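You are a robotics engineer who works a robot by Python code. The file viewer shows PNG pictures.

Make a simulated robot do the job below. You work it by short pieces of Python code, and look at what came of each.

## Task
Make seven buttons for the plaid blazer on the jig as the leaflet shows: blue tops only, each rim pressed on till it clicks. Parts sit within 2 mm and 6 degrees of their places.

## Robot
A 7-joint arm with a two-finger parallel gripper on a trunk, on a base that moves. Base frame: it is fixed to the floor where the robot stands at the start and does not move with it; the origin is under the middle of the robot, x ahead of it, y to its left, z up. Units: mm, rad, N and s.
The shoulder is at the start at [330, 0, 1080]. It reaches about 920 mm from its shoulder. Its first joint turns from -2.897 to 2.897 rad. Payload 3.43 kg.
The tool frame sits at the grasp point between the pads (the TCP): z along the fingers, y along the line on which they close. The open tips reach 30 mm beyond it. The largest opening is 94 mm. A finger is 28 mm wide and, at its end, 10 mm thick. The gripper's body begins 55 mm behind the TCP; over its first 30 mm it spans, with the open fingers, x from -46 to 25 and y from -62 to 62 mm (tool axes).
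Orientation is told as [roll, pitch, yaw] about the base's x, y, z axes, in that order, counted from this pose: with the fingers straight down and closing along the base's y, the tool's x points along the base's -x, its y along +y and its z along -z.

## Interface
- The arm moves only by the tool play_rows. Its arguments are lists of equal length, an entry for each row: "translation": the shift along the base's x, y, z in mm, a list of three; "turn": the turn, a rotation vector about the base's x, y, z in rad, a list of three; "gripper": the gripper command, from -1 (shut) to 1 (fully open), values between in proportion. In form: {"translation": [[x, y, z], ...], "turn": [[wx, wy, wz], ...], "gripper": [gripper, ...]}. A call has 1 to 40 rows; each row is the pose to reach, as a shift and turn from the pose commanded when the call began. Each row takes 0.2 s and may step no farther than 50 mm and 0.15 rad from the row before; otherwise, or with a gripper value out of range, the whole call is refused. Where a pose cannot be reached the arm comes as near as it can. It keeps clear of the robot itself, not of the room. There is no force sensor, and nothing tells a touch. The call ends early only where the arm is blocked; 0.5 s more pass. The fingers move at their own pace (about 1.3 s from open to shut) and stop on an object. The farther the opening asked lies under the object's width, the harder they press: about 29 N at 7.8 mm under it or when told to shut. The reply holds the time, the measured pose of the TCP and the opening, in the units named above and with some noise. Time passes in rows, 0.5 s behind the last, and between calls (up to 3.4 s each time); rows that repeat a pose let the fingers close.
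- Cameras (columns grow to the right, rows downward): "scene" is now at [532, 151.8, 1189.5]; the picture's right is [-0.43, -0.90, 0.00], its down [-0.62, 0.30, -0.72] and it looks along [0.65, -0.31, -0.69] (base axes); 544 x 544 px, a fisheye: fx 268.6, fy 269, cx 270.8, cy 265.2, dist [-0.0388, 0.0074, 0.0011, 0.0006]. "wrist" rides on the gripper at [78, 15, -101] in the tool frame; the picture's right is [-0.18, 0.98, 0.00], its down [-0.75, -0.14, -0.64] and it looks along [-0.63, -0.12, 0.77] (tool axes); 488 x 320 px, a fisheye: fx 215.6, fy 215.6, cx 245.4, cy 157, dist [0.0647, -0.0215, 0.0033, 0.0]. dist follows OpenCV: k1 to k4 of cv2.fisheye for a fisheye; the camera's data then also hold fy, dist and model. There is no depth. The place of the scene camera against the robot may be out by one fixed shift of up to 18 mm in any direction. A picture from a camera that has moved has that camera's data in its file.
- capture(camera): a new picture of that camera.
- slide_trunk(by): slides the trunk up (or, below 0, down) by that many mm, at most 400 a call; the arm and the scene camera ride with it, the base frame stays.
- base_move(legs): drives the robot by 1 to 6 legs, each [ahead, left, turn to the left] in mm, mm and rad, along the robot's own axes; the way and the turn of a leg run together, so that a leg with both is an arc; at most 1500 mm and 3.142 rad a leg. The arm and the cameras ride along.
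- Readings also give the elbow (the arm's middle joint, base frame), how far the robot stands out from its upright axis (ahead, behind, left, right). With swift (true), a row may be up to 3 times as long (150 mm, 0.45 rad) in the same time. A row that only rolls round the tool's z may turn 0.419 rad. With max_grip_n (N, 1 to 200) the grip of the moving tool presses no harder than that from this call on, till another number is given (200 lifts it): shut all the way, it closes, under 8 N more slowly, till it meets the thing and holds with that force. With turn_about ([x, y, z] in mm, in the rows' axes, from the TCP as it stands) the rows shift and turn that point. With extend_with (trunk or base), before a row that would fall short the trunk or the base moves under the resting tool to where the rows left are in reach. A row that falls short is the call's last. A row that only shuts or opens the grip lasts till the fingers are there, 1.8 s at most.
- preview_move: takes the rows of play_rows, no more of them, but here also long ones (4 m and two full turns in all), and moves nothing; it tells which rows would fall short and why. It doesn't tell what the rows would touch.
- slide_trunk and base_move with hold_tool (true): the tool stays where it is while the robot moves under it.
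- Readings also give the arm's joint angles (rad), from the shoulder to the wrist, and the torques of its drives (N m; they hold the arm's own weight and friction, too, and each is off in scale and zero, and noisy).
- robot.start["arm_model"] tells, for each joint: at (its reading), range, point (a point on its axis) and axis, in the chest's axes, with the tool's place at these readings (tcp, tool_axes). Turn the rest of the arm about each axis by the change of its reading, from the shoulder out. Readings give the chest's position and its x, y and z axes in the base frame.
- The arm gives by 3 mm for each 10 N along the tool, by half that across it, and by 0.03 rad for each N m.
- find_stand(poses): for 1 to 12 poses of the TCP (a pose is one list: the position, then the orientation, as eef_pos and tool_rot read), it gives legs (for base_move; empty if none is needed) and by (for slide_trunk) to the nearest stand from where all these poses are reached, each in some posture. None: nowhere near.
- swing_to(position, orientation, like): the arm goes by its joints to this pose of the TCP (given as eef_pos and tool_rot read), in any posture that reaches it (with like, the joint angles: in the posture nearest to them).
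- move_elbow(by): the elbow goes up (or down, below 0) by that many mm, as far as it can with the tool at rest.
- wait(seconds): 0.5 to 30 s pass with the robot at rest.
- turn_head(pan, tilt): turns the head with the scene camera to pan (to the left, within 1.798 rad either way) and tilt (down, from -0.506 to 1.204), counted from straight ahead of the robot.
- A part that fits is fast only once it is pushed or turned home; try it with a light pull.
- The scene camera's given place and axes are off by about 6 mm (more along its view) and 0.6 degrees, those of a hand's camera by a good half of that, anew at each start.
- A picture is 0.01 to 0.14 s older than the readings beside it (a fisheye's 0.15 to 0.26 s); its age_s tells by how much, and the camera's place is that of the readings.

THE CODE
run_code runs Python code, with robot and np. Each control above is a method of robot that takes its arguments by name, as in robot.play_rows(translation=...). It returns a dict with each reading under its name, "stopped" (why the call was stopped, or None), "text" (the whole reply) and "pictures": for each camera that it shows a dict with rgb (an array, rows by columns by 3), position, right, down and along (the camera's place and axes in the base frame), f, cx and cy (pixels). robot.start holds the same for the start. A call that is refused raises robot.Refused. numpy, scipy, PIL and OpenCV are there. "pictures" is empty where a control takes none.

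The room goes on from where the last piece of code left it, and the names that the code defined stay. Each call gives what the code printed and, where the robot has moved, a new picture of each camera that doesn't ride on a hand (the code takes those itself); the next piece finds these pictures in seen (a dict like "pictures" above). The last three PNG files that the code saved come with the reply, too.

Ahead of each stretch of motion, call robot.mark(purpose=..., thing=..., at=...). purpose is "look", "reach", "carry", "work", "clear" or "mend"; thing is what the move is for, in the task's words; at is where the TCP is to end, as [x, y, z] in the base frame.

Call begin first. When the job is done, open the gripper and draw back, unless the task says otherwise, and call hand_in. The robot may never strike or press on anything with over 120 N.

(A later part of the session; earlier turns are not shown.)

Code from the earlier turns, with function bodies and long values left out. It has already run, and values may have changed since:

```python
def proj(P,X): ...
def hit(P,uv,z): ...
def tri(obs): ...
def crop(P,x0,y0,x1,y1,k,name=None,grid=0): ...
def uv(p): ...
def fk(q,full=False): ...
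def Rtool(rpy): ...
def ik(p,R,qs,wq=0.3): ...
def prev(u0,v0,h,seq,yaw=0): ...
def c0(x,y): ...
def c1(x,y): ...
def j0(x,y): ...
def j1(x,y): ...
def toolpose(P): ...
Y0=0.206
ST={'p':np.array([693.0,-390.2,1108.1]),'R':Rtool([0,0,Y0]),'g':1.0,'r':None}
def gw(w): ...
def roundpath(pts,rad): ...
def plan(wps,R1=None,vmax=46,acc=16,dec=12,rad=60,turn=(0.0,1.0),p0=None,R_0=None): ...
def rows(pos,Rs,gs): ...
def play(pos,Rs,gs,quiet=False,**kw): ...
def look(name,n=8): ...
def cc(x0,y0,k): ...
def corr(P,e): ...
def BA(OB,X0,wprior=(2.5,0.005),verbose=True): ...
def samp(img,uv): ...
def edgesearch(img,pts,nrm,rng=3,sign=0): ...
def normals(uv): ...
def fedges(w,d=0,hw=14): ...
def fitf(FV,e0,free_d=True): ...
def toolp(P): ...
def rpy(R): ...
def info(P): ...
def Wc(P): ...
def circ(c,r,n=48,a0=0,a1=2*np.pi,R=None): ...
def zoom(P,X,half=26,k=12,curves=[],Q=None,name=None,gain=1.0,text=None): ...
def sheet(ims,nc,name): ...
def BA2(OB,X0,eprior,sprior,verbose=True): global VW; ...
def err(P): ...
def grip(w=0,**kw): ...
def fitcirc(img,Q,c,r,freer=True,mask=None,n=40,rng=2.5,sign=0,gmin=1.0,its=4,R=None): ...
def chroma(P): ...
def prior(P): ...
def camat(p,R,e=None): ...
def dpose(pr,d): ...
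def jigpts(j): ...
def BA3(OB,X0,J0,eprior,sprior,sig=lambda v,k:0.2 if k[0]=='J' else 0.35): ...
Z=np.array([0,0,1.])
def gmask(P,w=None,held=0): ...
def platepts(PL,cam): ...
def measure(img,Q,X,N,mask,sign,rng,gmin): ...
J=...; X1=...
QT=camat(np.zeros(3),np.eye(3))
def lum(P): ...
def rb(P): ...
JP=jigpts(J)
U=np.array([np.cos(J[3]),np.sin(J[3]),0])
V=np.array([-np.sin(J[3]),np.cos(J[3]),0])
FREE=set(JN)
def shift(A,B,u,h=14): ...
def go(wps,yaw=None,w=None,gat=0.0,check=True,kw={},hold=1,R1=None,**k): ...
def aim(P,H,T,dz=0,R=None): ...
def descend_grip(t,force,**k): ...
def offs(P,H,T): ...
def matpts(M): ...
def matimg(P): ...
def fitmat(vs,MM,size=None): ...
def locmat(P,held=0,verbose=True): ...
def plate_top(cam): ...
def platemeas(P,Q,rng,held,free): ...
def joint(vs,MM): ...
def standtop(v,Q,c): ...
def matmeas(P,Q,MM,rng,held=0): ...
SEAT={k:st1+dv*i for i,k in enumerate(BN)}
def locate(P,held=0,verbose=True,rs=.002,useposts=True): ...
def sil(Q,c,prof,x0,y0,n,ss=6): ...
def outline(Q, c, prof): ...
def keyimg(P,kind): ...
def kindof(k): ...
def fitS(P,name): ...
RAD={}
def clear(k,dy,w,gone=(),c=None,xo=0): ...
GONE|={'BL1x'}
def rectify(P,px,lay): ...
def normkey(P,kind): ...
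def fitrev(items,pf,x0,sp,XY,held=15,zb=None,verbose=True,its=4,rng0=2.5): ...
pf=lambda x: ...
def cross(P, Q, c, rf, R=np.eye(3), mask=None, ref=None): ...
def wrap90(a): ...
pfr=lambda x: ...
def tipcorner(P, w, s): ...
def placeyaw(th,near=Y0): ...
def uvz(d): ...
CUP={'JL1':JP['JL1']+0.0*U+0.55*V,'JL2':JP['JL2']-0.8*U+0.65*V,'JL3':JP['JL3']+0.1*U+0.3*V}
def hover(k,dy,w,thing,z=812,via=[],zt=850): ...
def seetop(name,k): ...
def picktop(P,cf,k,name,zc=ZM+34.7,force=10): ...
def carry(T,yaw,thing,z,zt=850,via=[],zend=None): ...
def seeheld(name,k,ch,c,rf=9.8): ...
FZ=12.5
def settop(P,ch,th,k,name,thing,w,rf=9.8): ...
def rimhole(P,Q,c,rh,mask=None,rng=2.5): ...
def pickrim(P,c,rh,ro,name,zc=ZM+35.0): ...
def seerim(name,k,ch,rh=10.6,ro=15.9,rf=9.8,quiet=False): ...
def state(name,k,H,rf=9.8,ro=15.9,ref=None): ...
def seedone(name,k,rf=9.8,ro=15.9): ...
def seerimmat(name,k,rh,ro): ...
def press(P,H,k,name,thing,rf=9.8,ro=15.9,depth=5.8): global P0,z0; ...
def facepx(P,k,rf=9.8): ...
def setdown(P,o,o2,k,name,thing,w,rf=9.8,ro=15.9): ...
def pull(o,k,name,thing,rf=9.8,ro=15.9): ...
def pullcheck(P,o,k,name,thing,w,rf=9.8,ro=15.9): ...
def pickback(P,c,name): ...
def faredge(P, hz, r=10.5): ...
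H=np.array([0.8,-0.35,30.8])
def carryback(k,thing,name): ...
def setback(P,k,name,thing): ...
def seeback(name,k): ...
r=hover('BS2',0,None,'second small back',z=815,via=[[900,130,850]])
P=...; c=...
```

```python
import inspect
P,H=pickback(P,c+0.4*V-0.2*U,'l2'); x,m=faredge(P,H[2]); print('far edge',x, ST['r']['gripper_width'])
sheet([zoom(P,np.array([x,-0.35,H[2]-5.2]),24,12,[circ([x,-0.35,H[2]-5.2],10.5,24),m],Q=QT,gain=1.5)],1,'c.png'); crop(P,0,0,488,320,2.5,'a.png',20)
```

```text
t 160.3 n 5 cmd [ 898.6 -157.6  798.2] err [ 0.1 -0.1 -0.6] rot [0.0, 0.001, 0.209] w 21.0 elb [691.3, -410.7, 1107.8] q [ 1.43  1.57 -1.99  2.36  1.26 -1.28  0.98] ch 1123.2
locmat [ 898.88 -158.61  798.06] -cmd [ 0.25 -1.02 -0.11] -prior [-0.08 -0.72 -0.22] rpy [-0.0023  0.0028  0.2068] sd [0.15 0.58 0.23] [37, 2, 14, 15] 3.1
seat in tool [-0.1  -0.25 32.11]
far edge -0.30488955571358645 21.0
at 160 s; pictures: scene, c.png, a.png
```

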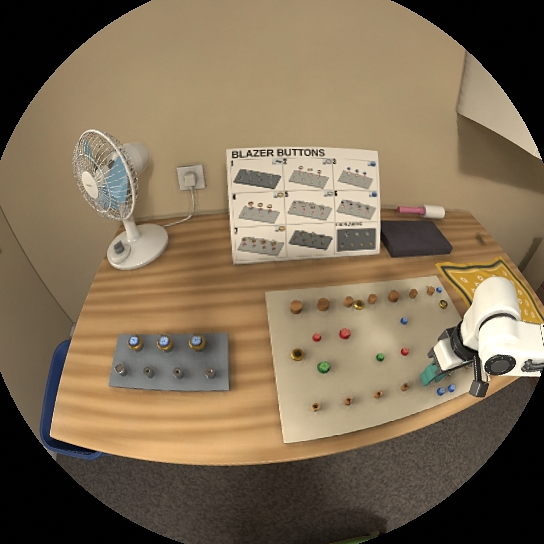

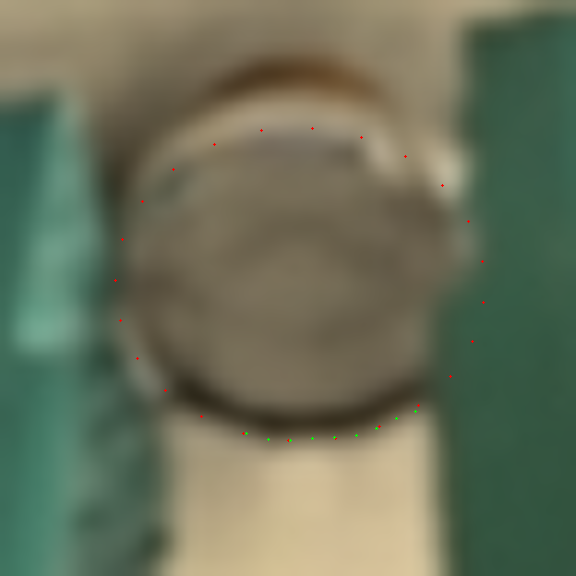

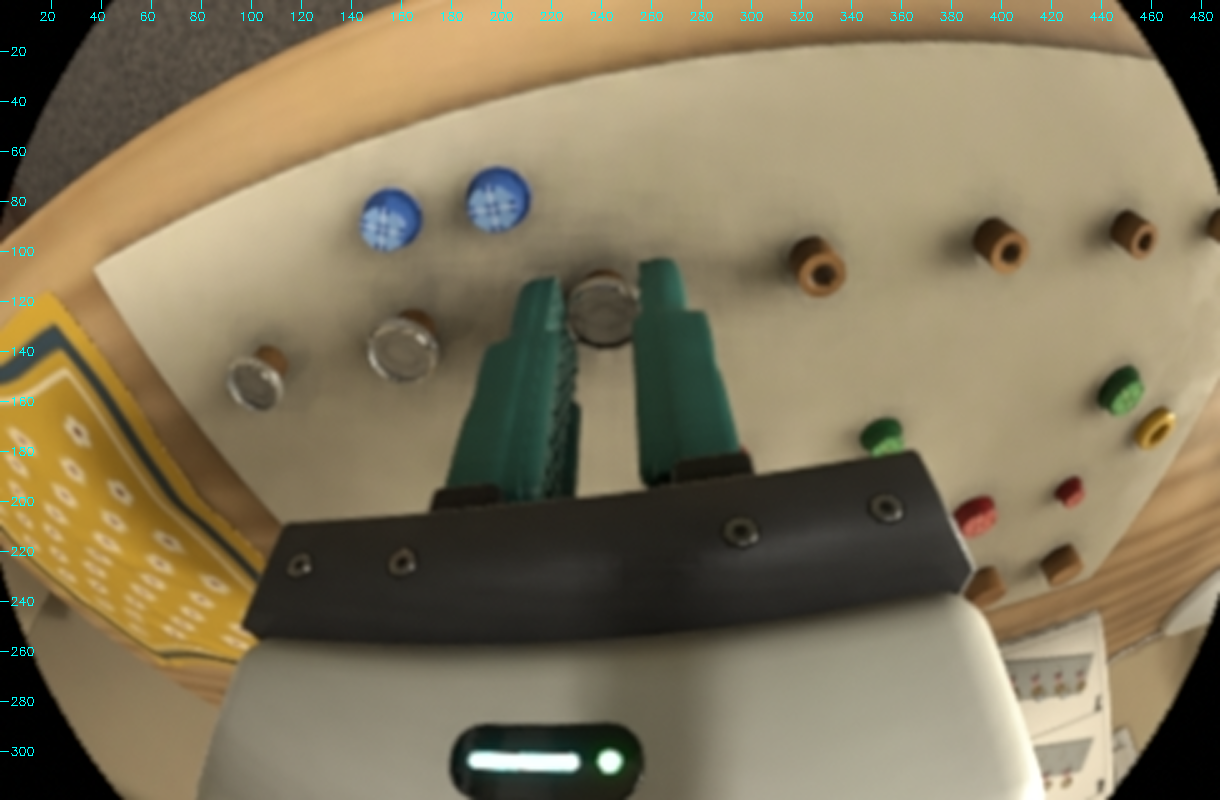

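```python
H=np.array([-0.2,-0.35,32.05]); GONE.add('BS2'); P=carryback('JS2','second small back','l3')
```

```text
t 164.6 n 21 cmd [859.9 408.8 817.8] err [ 1.   0.4 -1.1] rot [0.0, 0.001, 0.209] w 20.9 elb [874.4, 66.5, 1074.1] q [-0.08  1.46 -1.71  1.61  1.45 -1.44  1.7 ] ch 1118.1
loc [860.81 409.37 816.97] -cmd [ 0.92  0.58 -0.88] -prior [-0.62 -0.11 -0.16] rpy [-0.0009  0.0016  0.2071] sd [0.08 0.17 0.11] e0:24/0.08 e2:14/0.05 e3:14/0.05 JS3:24/0.27
far edge x 0.88
offset u,v,z [ 0.16  0.58 12.58]
at 165 s; pictures: scene, a.png, c.png
```

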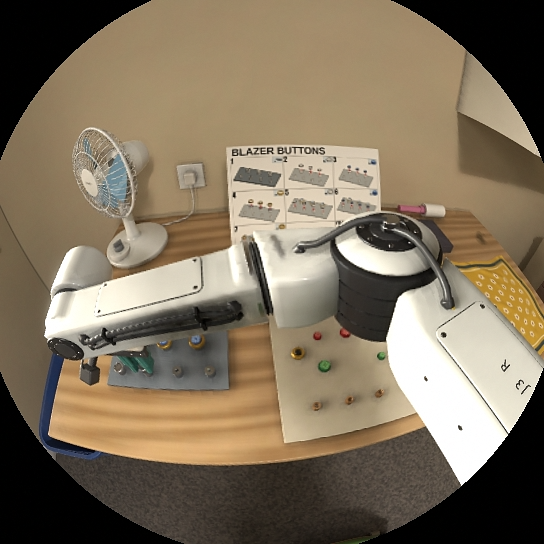

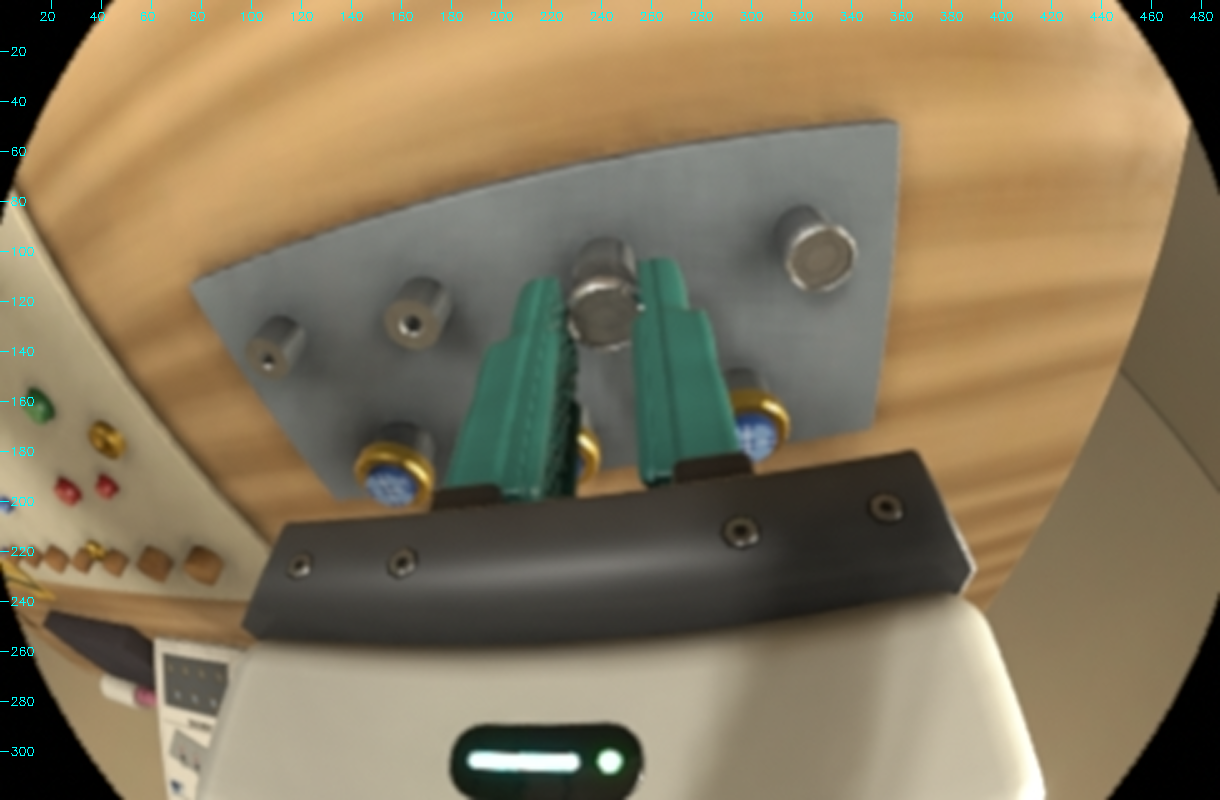

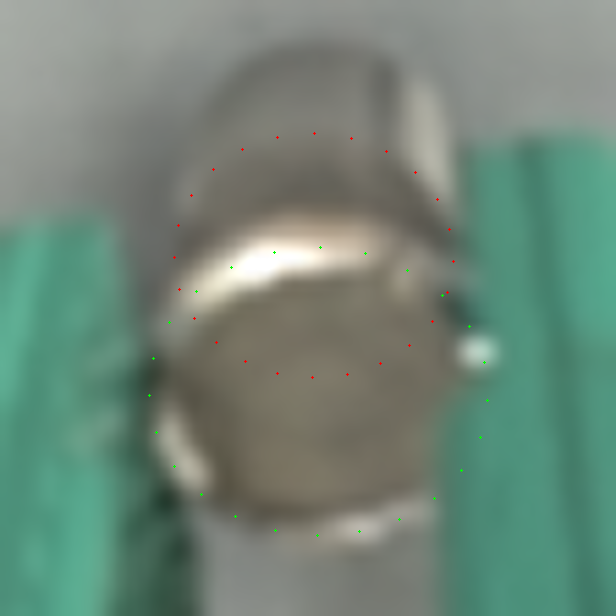

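```python
ok=setback(P,'JS2','l4','second small back'); print(ok)
```

```text
t 165.9 n 6 cmd [859.7 408.1 805.1] err [ 1.   0.7 -0.2] rot [0.0, 0.001, 0.209] w 20.9 elb [871.7, 67.0, 1064.8] q [-0.08  1.44 -1.72  1.6   1.44 -1.42  1.7 ] ch 1118.1
loc [860.71 408.56 804.52] -cmd [ 1.04  0.41 -0.55] -prior [-0.19 -0.07 -0.08] rpy [-0.0004  0.002   0.2074] sd [0.07 0.16 0.1 ] e0:24/0.10 e2:12/0.05 e3:12/0.08 JS3:24/0.34
offset u,v,z [-0.12 -0.17  0.13]
slip px [0.18 0.06]
t 166.7 n 1 cmd [859.7 408.1 805.1] err [ 1.2  0.8 -0.7] rot [0.0, 0.001, 0.209] w 33.6 elb [870.0, 68.2, 1064.1] q [-0.08  1.44 -1.72  1.6   1.44 -1.42  1.7 ] ch 1118.1
released: cup [-0.1   0.15  4.75] 9.15 0.12
True
at 167 s; pictures: scene, b.png
```

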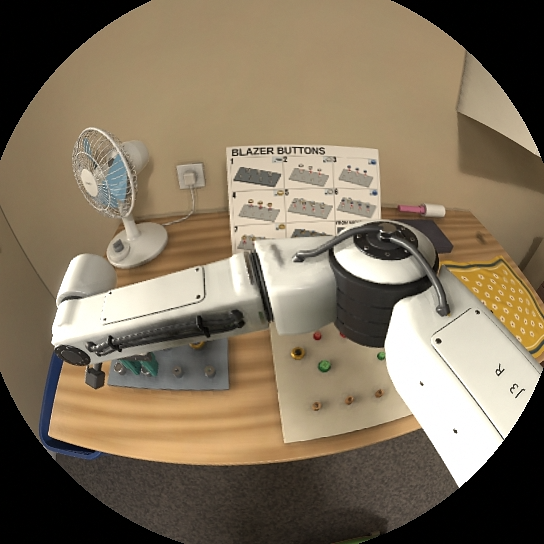

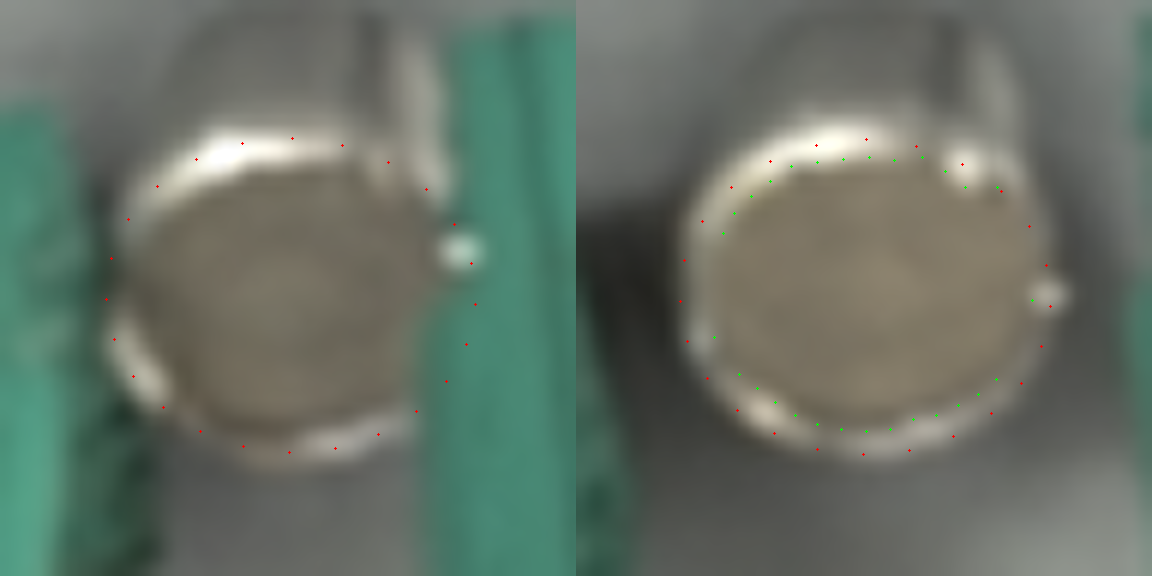

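```python
CUP['JS1']=JP['JS1']-0.1*U+0.53*V; CUP['JS2']=JP['JS2']-0.1*U+0.15*V
print(clear('BS3',0,34))
r=hover('BS3',0,None,'third small back',z=815,via=[[900,130,850]])
if r: P,c=seeback('m1','BS3')
```

```text
(np.float64(14.747592841103707), 'TS3')
t 171.2 n 22 cmd [ 912.3 -220.   815. ] err [ 0.8 -1.5 -0.3] rot [0.0, 0.001, 0.209] w 33.6 elb [651.2, -422.9, 1114.7] q [ 1.54  1.59 -1.91  2.28  1.36 -1.3   0.76] ch 1120.0
locmat [ 912.36 -221.87  814.76] -cmd [ 0.03 -1.84 -0.24] -prior [-0.48 -0.83 -0.03] rpy [-0.0019  0.0026  0.2074] sd [0.16 0.5  0.37] [33, 7, 11, 13] 4.0
at 171 s; pictures: scene, a.png, c.png
```

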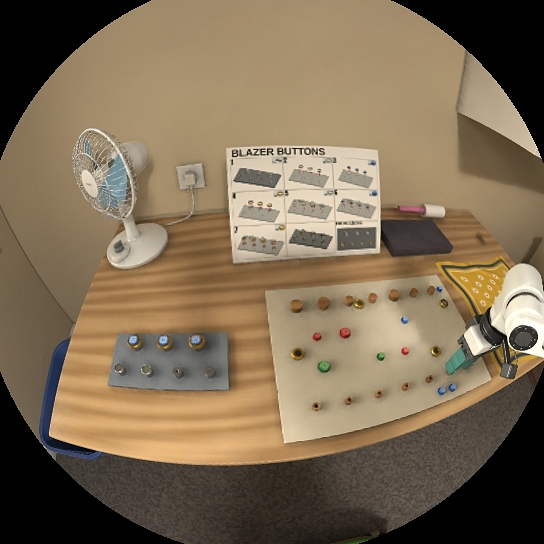

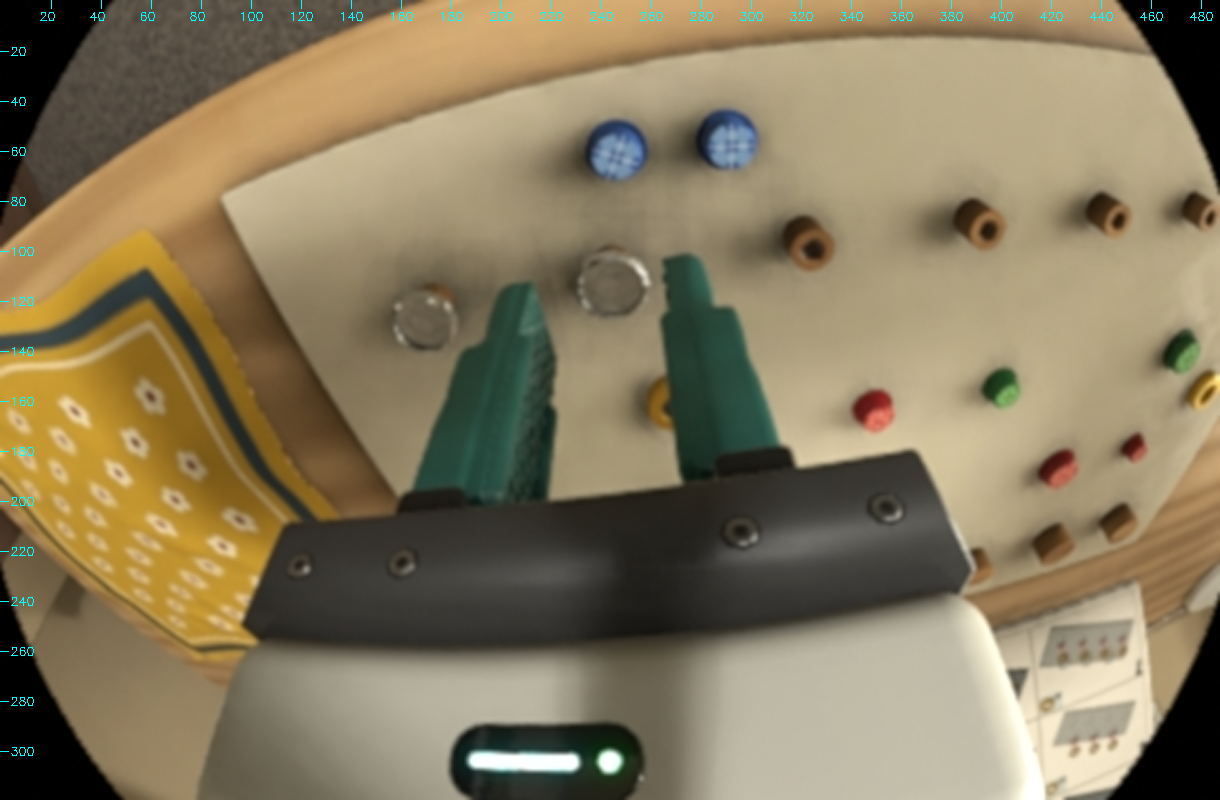

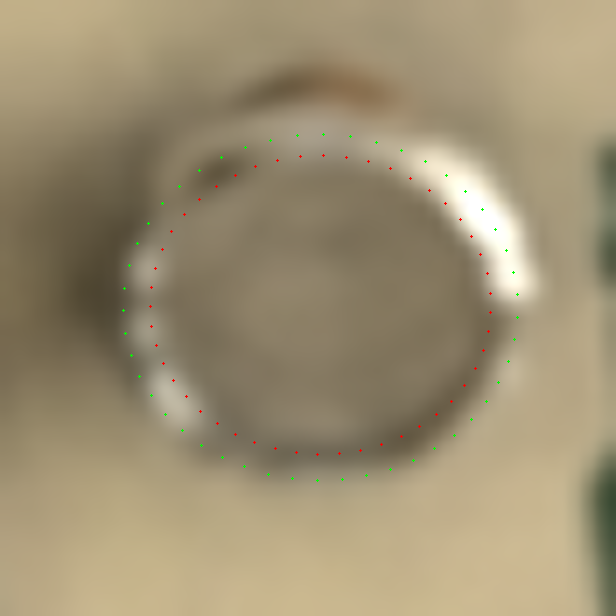

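```python
P,H=pickback(P,c+0.5*V-0.2*U,'m2'); x,m=faredge(P,H[2]); print('far edge',x, ST['r']['gripper_width'])
sheet([zoom(P,np.array([x,-0.35,H[2]-5.2]),24,12,[circ([x,-0.35,H[2]-5.2],10.5,24),m],Q=QT,gain=1.5)],1,'c.png')
```

```text
t 173.5 n 5 cmd [ 912.3 -217.6  798.4] err [-0.3 -0.1  0.5] rot [0.0, 0.001, 0.209] w 20.7 elb [655.0, -422.4, 1102.8] q [ 1.53  1.56 -1.95  2.27  1.32 -1.29  0.77] ch 1120.0
locmat [ 911.92 -219.    798.44] -cmd [-0.34 -1.42  0.05] -prior [-0.85 -1.54 -0.09] rpy [-0.0033  0.0037  0.2074] sd [0.16 0.52 0.37] [31, 5, 8, 14] 6.9
seat in tool [-0.31 -0.48 32.49]
far edge -0.6236498481995678 20.7
at 174 s; pictures: scene, c.png
```

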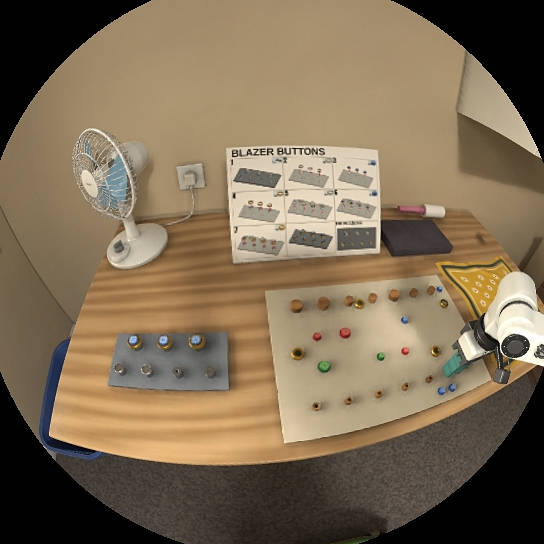

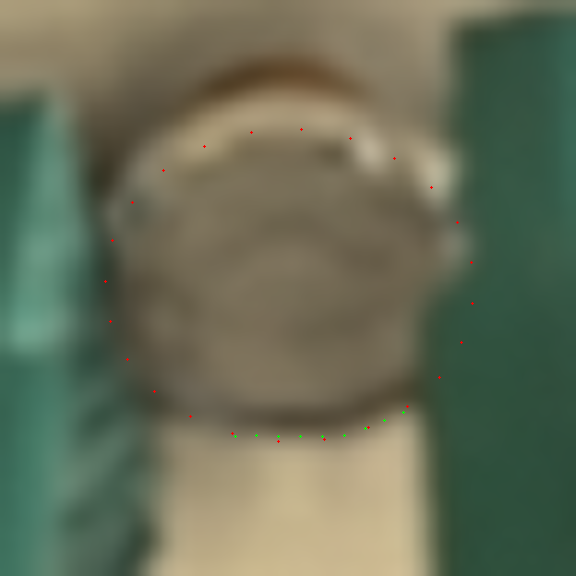

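```python
H=np.array([-0.4,-0.35,32.35]); GONE.add('BS3'); P=carryback('JS3','third small back','m3')
```

```text
t 177.8 n 21 cmd [873.6 346.1 818.2] err [ 1.2 -0.1 -1.1] rot [0.0, 0.002, 0.209] w 20.6 elb [892.8, 7.0, 1069.1] q [ 0.09  1.46 -1.73  1.79  1.43 -1.44  1.72] ch 1119.3
loc [874.47 346.47 817.51] -cmd [ 0.91  0.36 -0.64] -prior [-0.36 -0.69 -0.08] rpy [-0.0005  0.0033  0.2087] sd [0.12 0.22 0.12] e0:24/0.06 e1:1/0.17 e2:10/0.04 e3:9/0.05 JS4:24/0.15
far edge x 0.75
offset u,v,z [ 0.06  0.38 12.82]
at 178 s; pictures: scene, a.png, c.png
```

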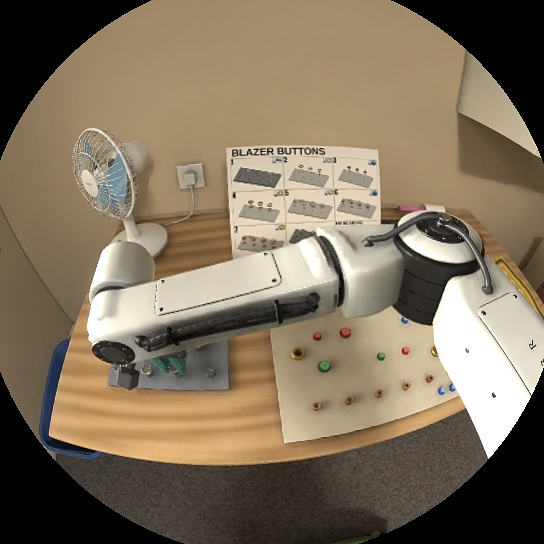

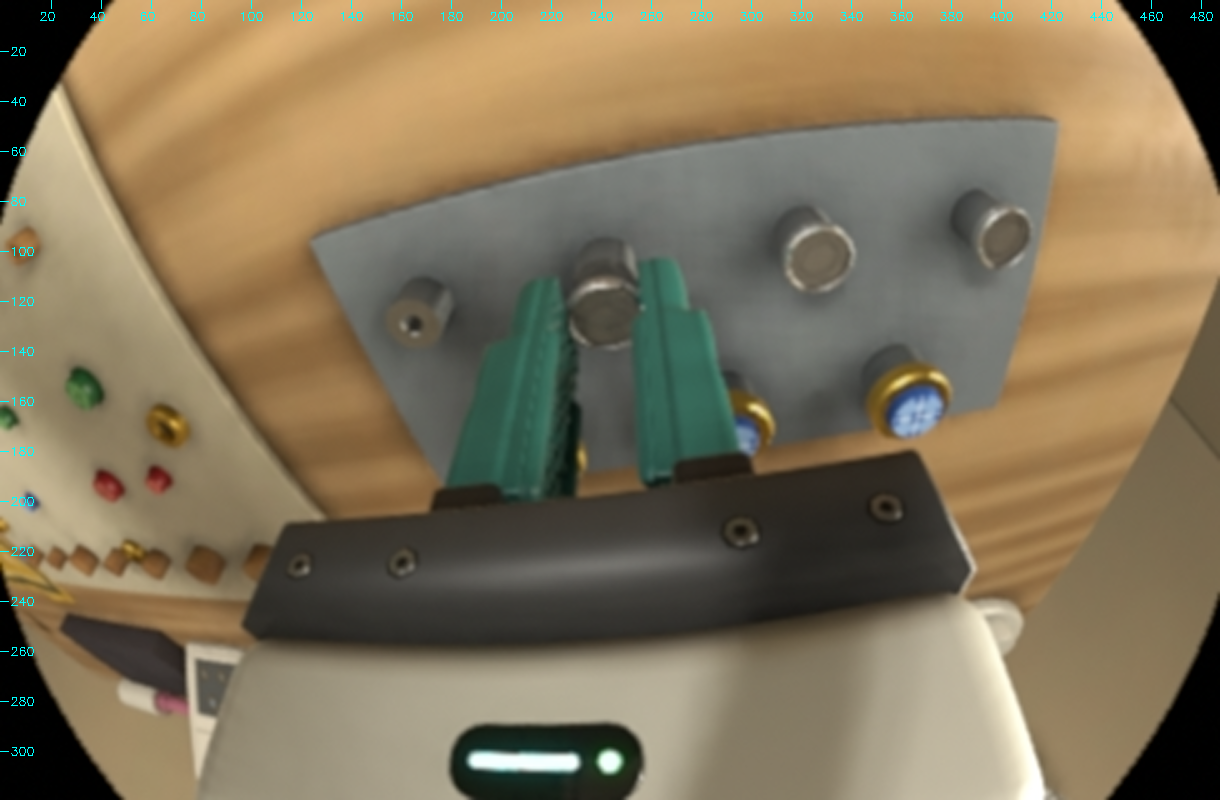

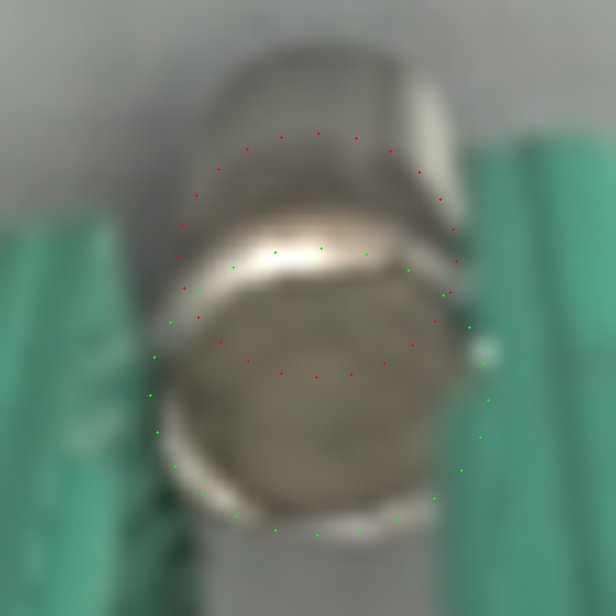

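```python
ok=setback(P,'JS3','m4','third small back'); print(ok)
```

```text
t 179.1 n 6 cmd [873.4 345.7 805.1] err [0.4 1.  1. ] rot [0.0, 0.002, 0.209] w 20.6 elb [889.7, 5.8, 1063.6] q [ 0.09  1.44 -1.75  1.78  1.4  -1.43  1.71] ch 1119.2
loc [874.36 345.7  804.44] -cmd [ 0.97  0.01 -0.69] -prior [ 0.84 -0.59 -0.85] rpy [0.0013 0.003  0.2092] sd [0.1  0.2  0.11] e0:24/0.06 e1:1/0.06 e2:10/0.06 e3:9/0.07 JS4:24/0.20
offset u,v,z [-0.21 -0.29 -0.25]
slip px [0.01 0.07]
t 179.9 n 1 cmd [873.4 345.7 805.1] err [0.6 1.  0.6] rot [0.0, 0.002, 0.209] w 33.7 elb [889.7, 5.8, 1063.6] q [ 0.09  1.44 -1.75  1.78  1.4  -1.43  1.71] ch 1119.2
released: cup [-0.12  0.25  4.75] 9.17 0.08
True
at 180 s; pictures: scene, b.png
```

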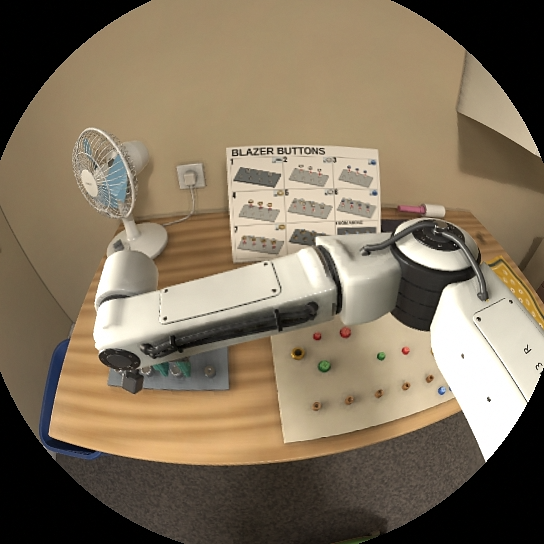

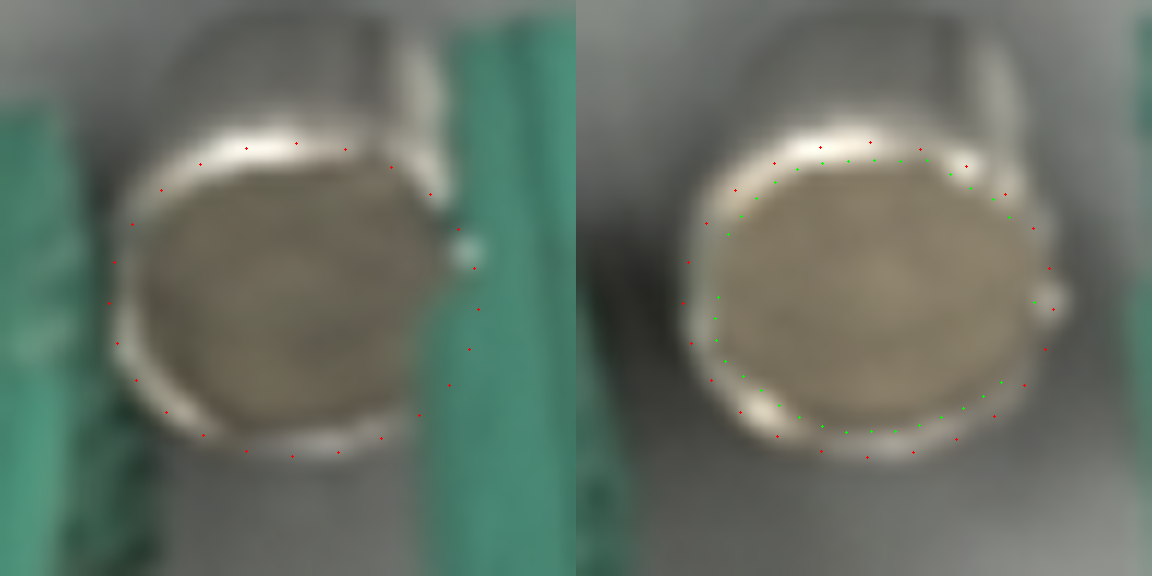

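```python
CUP['JS3']=JP['JS3']-0.12*U+0.25*V
print(clear('BS4',0,34))
r=hover('BS4',0,None,'fourth small back',z=815,via=[[905,130,850]])
if r: P,c=seeback('n1','BS4')
```

```text
(np.float64(38.17340745231266), 'TS4')
t 184.4 n 22 cmd [ 925.6 -280.7  815. ] err [-0.4  0.3  0.9] rot [0.0, 0.002, 0.209] w 33.7 elb [631.8, -429.8, 1114.9] q [ 1.6   1.6  -1.89  2.15  1.41 -1.29  0.58] ch 1119.7
locmat [ 925.44 -282.3   815.46] -cmd [-0.18 -1.56  0.46] -prior [-0.33 -1.34 -0.23] rpy [-0.0023  0.0044  0.2092] sd [0.15 0.37 0.55] [27, 6, 0, 8] 4.9
at 184 s; pictures: scene, a.png, c.png
```

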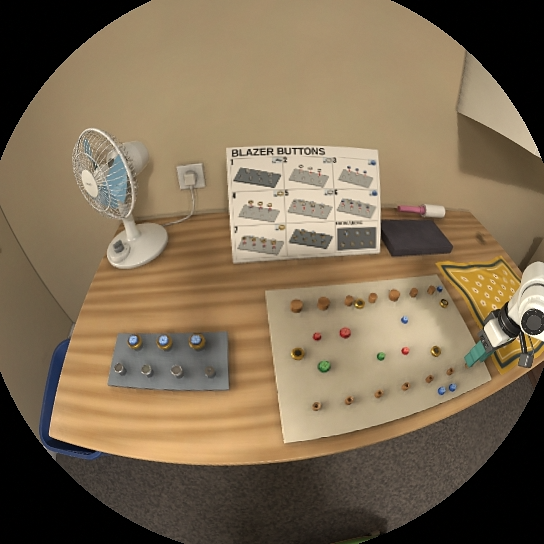

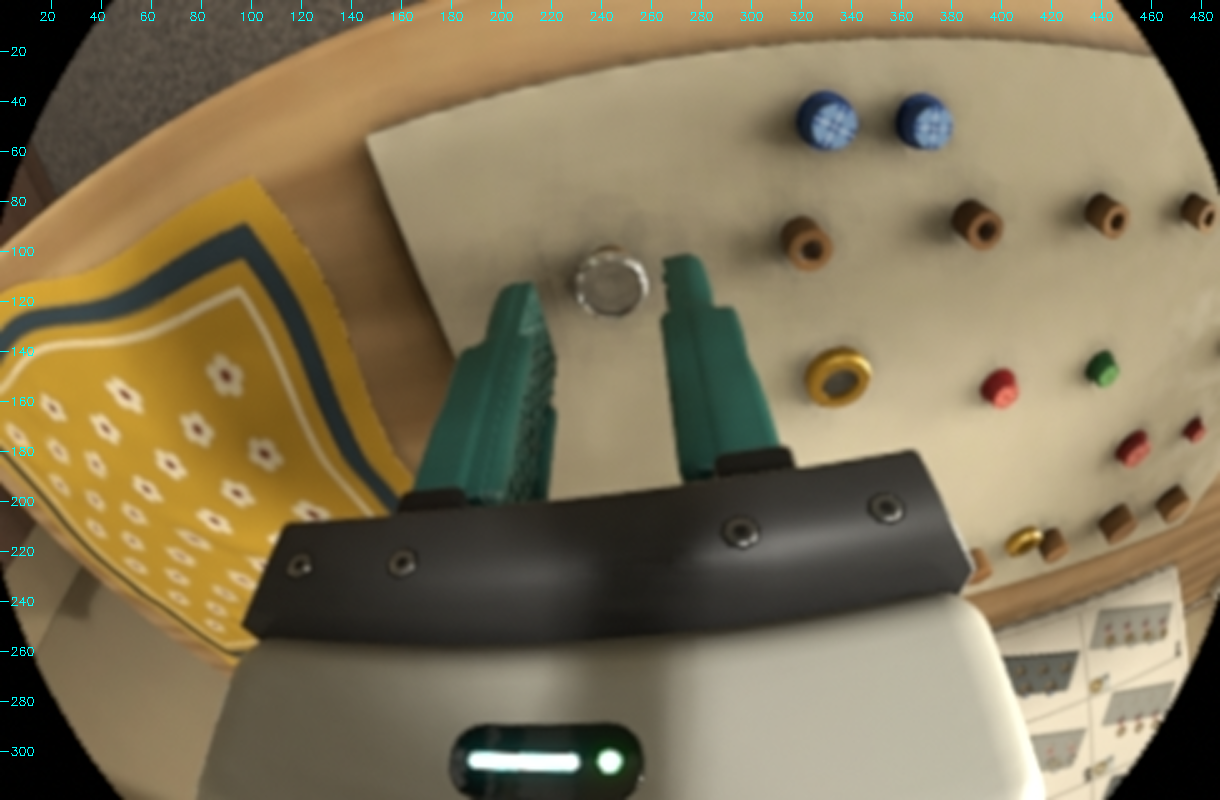

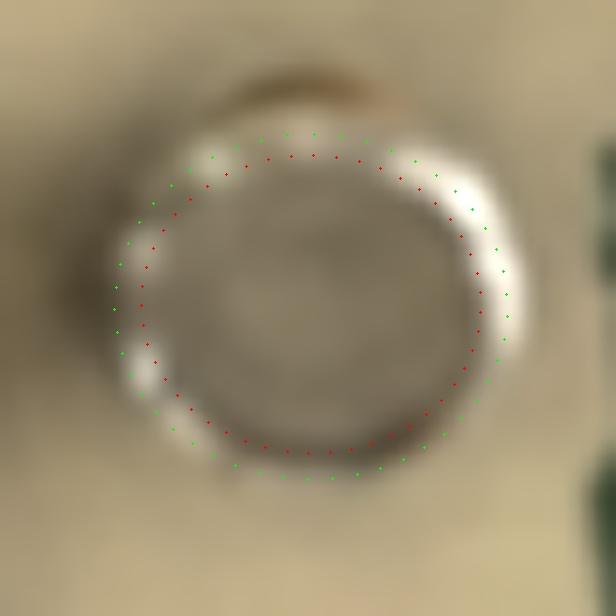

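```python
P,H=pickback(P,c+0.6*V-0.2*U,'n2'); x,m=faredge(P,H[2]); print('far edge',x, ST['r']['gripper_width'])
sheet([zoom(P,np.array([x,-0.35,H[2]-5.2]),24,12,[circ([x,-0.35,H[2]-5.2],10.5,24),m],Q=QT,gain=1.5)],1,'c.png')
```

```text
t 186.9 n 5 cmd [ 925.8 -278.7  797.7] err [-0.4 -0.3 -0.7] rot [0.0, 0.002, 0.209] w 21.0 elb [636.4, -429.2, 1103.9] q [ 1.59  1.57 -1.92  2.14  1.37 -1.28  0.58] ch 1119.7
locmat [ 925.56 -280.48  797.79] -cmd [-0.29 -1.77  0.1 ] -prior [-0.27 -1.63  0.21] rpy [-0.0019  0.0041  0.2086] sd [0.15 0.38 0.54] [25, 4, 0, 9] 4.8
seat in tool [-0.13  0.39 31.84]
far edge -0.29122997607138146 21.0
at 187 s; pictures: scene, c.png
```

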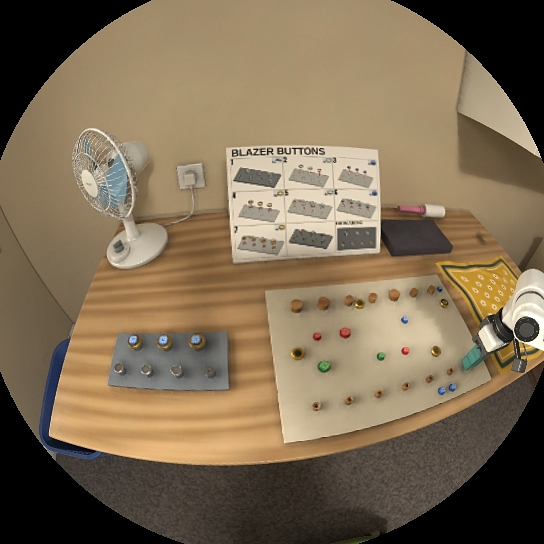

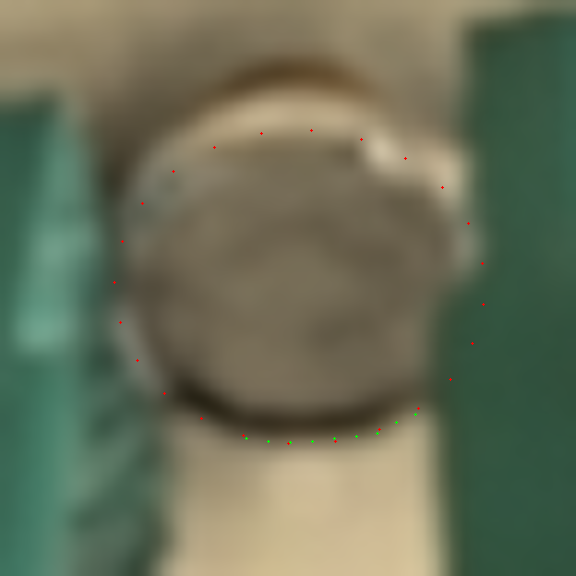

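```python
H=np.array([-0.25,-0.35,31.75]); GONE.add('BS4'); P=carryback('JS4','fourth small back','n3')
```

```text
t 191.4 n 21 cmd [887.6 283.5 817.6] err [ 0.5 -0.2  0.5] rot [0.0, 0.002, 0.209] w 20.9 elb [902.3, -58.2, 1073.6] q [ 0.27  1.46 -1.75  1.95  1.41 -1.44  1.7 ] ch 1117.0
loc [888.21 283.57 817.12] -cmd [ 0.65  0.06 -0.43] -prior [-0.53  0.22 -0.39] rpy [-0.001   0.0028  0.2093] sd [0.16 0.23 0.33] e0:24/0.08 e1:3/0.11 e2:3/0.04 e3:9/0.03
far edge x 0.32
offset u,v,z [-0.25  0.14 13.02]
at 191 s; pictures: scene, a.png, c.png
```

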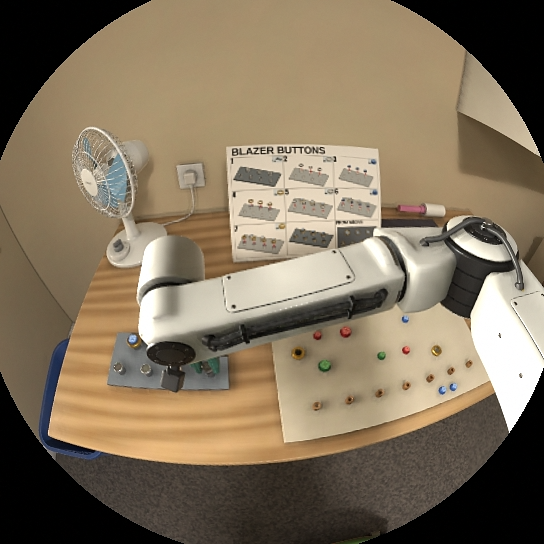

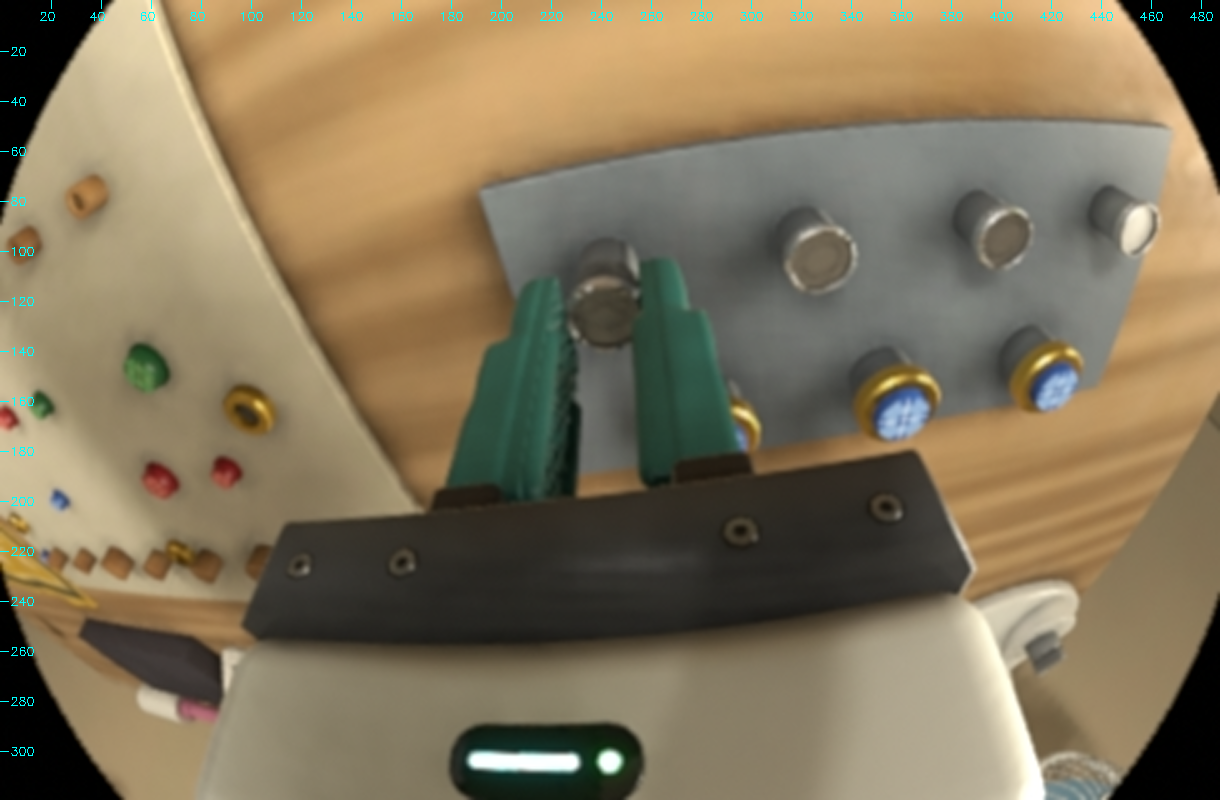

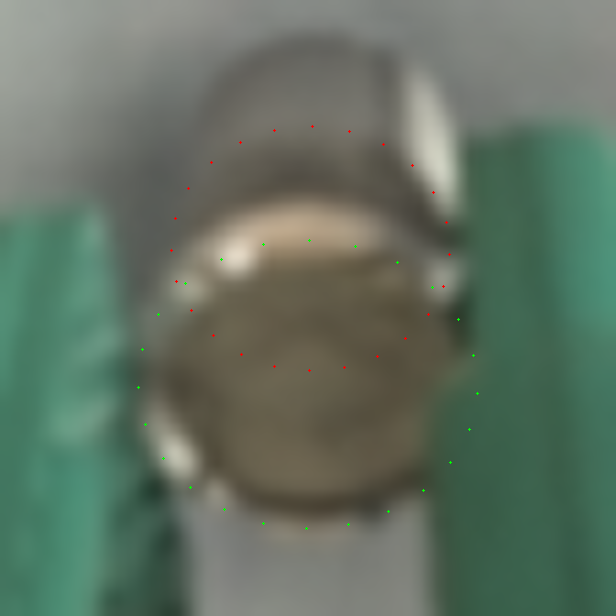

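```python
ok=setback(P,'JS4','n4','fourth small back'); print(ok)
```

```text
t 192.7 n 6 cmd [887.6 283.4 804.3] err [ 1.1  0.9 -1. ] rot [0.0, 0.002, 0.209] w 20.9 elb [898.3, -55.9, 1060.1] q [ 0.26  1.44 -1.77  1.94  1.38 -1.43  1.7 ] ch 1116.9
loc [888.36 283.38 804.14] -cmd [ 0.72 -0.01 -0.19] -prior [-0.34 -0.88  1.01] rpy [0.0002 0.0027 0.2094] sd [0.15 0.21 0.33] e0:24/0.07 e1:3/0.12 e2:3/0.03 e3:8/0.06
offset u,v,z [-0.14 -0.05  0.05]
slip px [-0.15  0.26]
t 193.5 n 1 cmd [887.6 283.4 804.3] err [ 1.3  1.  -1.5] rot [0.0, 0.002, 0.209] w 34.0 elb [895.7, -59.5, 1063.5] q [ 0.26  1.44 -1.77  1.93  1.38 -1.43  1.69] ch 1117.0
released: cup [0.12 0.4  4.75] 9.41 0.17
True
at 194 s; pictures: scene, b.png
```

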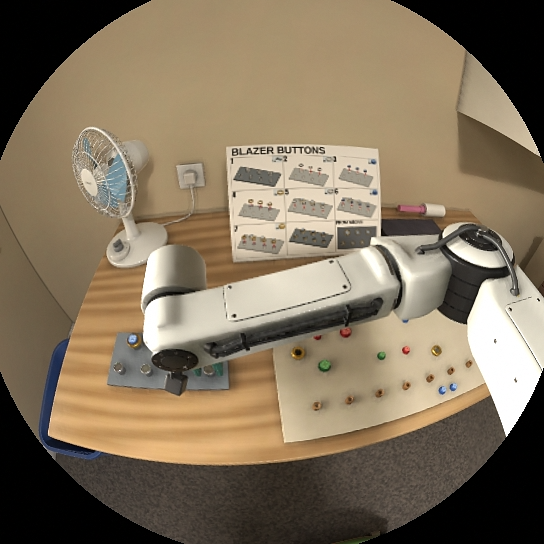

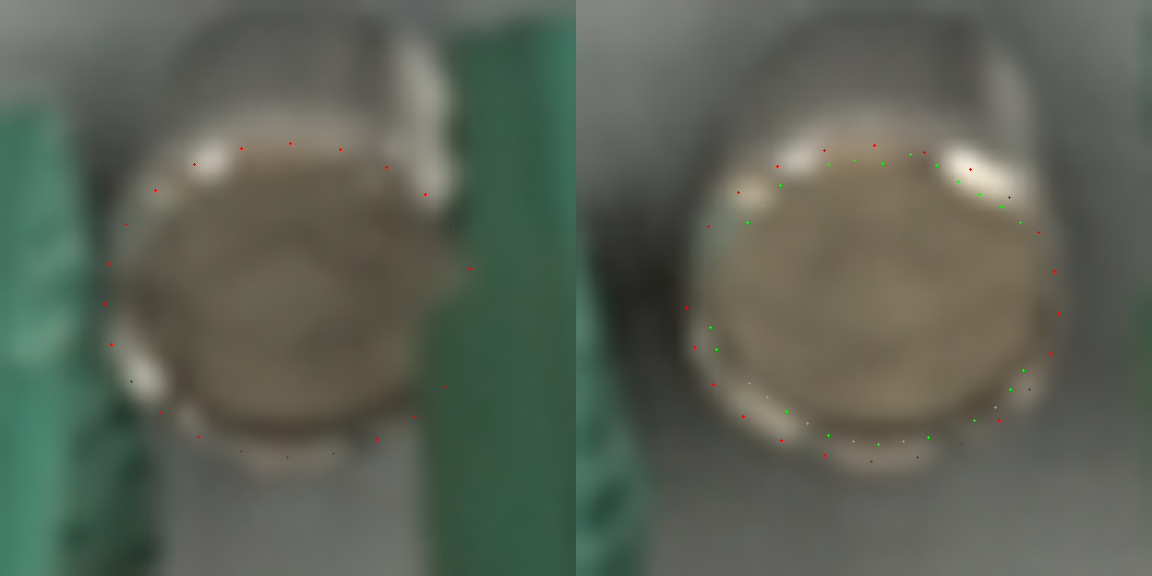

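```python
CUP['JS4']=JP['JS4']+0.0*U+0.3*V
for k in ['BS1','BS2','BS3','BS4']:
    GONE.discard(k); RAD[k]=7.2
print(RAD); print({k:np.round(v,0).tolist() for k,v in X1.items()})
for k in ['TS1','TS2','TS3','TS4']:
    print(k,[(round(dy,1),round(float(clear(k,dy,26)[0]),1),clear(k,dy,26)[1]) for dy in np.arange(-1.6,1.7,0.2)])
```

```text
{'BL1': 7.2, 'BL2': 7.2, 'BL3': 7.2, 'BS1': 7.2, 'BS2': 7.2, 'BS3': 7.2, 'BS4': 7.2, 'P1': 13.5, 'P2': 13.5, 'P3': 10, 'P4': 10, 'P5': 13.5, 'P6': 10, 'P7': 10, 'RL1': 17, 'RL2': 17, 'RL3': 17, 'RS1': 13.5, 'RS2': 13.5, 'RS3': 13.5, 'RS4': 13.5, 'TL1': 12.3, 'TL2': 12.3, 'TL3': 12.3, 'TS1': 8.7, 'TS2': 8.7, 'TS3': 8.7, 'TS4': 8.7, 'gr1': 12.3, 'gr2': 8.7, 'red1': 8.7, 'red2': 12.3, 'red3': 8.7}
{'BL1': [846.0, 84.0, 769.0], 'BL2': [859.0, 23.0, 769.0], 'BL3': [872.0, -38.0, 769.0], 'BS1': [886.0, -99.0, 769.0], 'BS2': [899.0, -159.0, 769.0], 'BS3': [912.0, -220.0, 769.0], 'BS4': [926.0, -281.0, 769.0], 'P1': [1071.0, 133.0, 763.0], 'P2': [1084.0, 72.0, 763.0], 'P3': [1098.0, 11.0, 763.0], 'P4': [1111.0, -50.0, 763.0], 'P5': [1125.0, -111.0, 763.0], 'P6': [1139.0, -171.0, 763.0], 'P7': [1152.0, -233.0, 763.0], 'RL1': [957.0, 14.0, 759.0], 'RL2': [1031.0, -190.0, 759.0], 'RL3': [1058.0, -255.0, 759.0], 'RS1': [954.0, 123.0, 759.0], 'RS2': [1094.0, -15.0, 759.0], 'RS3': [967.0, -194.0, 759.0], 'RS4': [1111.0, -264.0, 759.0], 'TL1': [1103.0, -145.0, 759.0], 'TL2': [1191.0, -228.0, 759.0], 'TL3': [966.0, -314.0, 759.0], 'TS1': [1053.0, -126.0, 759.0], 'TS2': [1162.0, -267.0, 759.0], 'TS3': [870.0, -190.0, 759.0], 'TS4': [875.0, -221.0, 759.0], 'gr1': [930.0, 70.0, 759.0], 'gr2': [959.0, -52.0, 759.0], 'mat0': [774.0, 133.0, 753.0], 'mat1': [881.0, -356.0, 752.0], 'mat2': [1223.0, -282.0, 753.0], 'mat3': [1116.0, 208.0, 753.0], 'red1': [998.0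, 85.0, 759.0], 'red2': [1012.0, 25.0, 759.0], 'red3': [972.0, -113.0, 759.0], 'JL1': [915.0, 459.0, 772.0], 'JL2': [931.0, 391.0, 772.0], 'JL3': [946.0, 322.0, 772.0], 'JS1': [847.0, 471.0, 772.0], 'JS2': [861.0, 408.0, 772.0], 'JS3': [875.0, 346.0, 772.0], 'JS4': [889.0, 283.0, 772.0]}
TS1 [(np.float64(-1.6), 35.9, 'P5'), (np.float64(-1.4), 35.0, 'P5'), (np.float64(-1.2), 32.8, 'P5'), (np.float64(-1.0), 32.2, 'P5'), (np.float64(-0.8), 33.4, 'P5'), (np.float64(-0.6), 36.1, 'P5'), (np.float64(-0.4), 40.2, 'P5'), (np.float64(-0.2), 44.4, 'P5'), (np.float64(-0.0), 47.2, 'P5'), (np.float64(0.2), 44.6, 'P5'), (np.float64(0.4), 40.5, 'P5'), (np.float64(0.6), 36.4, 'P5'), (np.float64(0.8), 33.5, 'P5'), (np.float64(1.0), 32.2, 'P5'), (np.float64(1.2), 32.6, 'P5'), (np.float64(1.4), 34.8, 'P5'), (np.float64(1.6), 35.9, 'P5')]
TS2 [(np.float64(-1.6), 12.8, 'RS4'), (np.float64(-1.4), 10.7, 'RS4'), (np.float64(-1.2), 10.4, 'P7'), (np.float64(-1.0), 7.6, 'P7'), (np.float64(-0.8), 3.6, 'P7'), (np.float64(-0.6), -0.6, 'P7'), (np.float64(-0.4), -1.6, 'P7'), (np.float64(-0.2), 0.7, 'P7'), (np.float64(-0.0), 1.9, 'P7'), (np.float64(0.2), 1.7, 'P7'), (np.float64(0.4), 0.1, 'P7'), (np.float64(0.6), -1.8, 'P7'), (np.float64(0.8), 0.4, 'P7'), (np.float64(1.0), 4.8, 'P7'), (np.float64(1.2), 8.6, 'P7'), (np.float64(1.4), 11.4, 'P7'), (np.float64(1.6), 12.0, 'RS4')]
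TS3 [(np.float64(-1.6), 7.3, 'BS2'), (np.float64(-1.4), 7.2, 'BS2'), (np.float64(-1.2), 6.4, 'TS4'), (np.float64(-1.0), 3.2, 'TS4'), (np.float64(-0.8), -1.1, 'TS4'), (np.float64(-0.6), -4.4, 'TS4'), (np.float64(-0.4), -2.4, 'TS4'), (np.float64(-0.2), -0.9, 'TS4'), (np.float64(-0.0), -0.7, 'TS4'), (np.float64(0.2), -1.7, 'TS4'), (np.float64(0.4), -4.0, 'TS4'), (np.float64(0.6), -2.8, 'TS4'), (np.float64(0.8), 1.7, 'TS4'), (np.float64(1.0), 5.4, 'TS4'), (np.float64(1.2), 7.9, 'TS4'), (np.float64(1.4), 9.2, 'BS2'), (np.float64(1.6), 6.9, 'BS2')]
TS4 [(np.float64(-1.6), 6.0, 'BS3'), (np.float64(-1.4), 4.2, 'BS3'), (np.float64(-1.2), 2.6, 'BS3'), (np.float64(-1.0), 3.2, 'TS3'), (np.float64(-0.8), -1.1, 'TS3'), (np.float64(-0.6), -4.4, 'TS3'), (np.float64(-0.4), -2.4, 'TS3'), (np.float64(-0.2), -0.9, 'TS3'), (np.float64(-0.0), -0.7, 'TS3'), (np.float64(0.2), -1.7, 'TS3'), (np.float64(0.4), -4.0, 'TS3'), (np.float64(0.6), -2.8, 'TS3'), (np.float64(0.8), 1.7, 'TS3'), (np.float64(1.0), 3.4, 'BS3'), (np.float64(1.2), 5.6, 'BS3'), (np.float64(1.4), 6.4, 'BS3'), (np.float64(1.6), 5.6, 'BS3')]
at 194 s; pictures: none, as the robot has not moved
```

```python
r=hover('TS1',-0.54,26,'first small blue top',z=814)
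if r: P,cf,th=seetop('o1','TS1')
```

```text
t 197.7 n 18 cmd [1053.2 -126.2  814. ] err [ 1.1 -0.6 -1.5] rot [0.002, 0.003, -0.336] w 27.0 elb [787.2, -337.2, 1086.6] q [ 1.1   1.5  -1.79  1.86  1.44 -1.38  1.31] ch 1121.0
pose-cmd [ 0.56 -0.47 -0.97] face [1053.83 -125.92  764.3 ] from map [0.6 0.3 0. ] angle -31.1 0.036
at 198 s; pictures: scene, a.png, b.png
```

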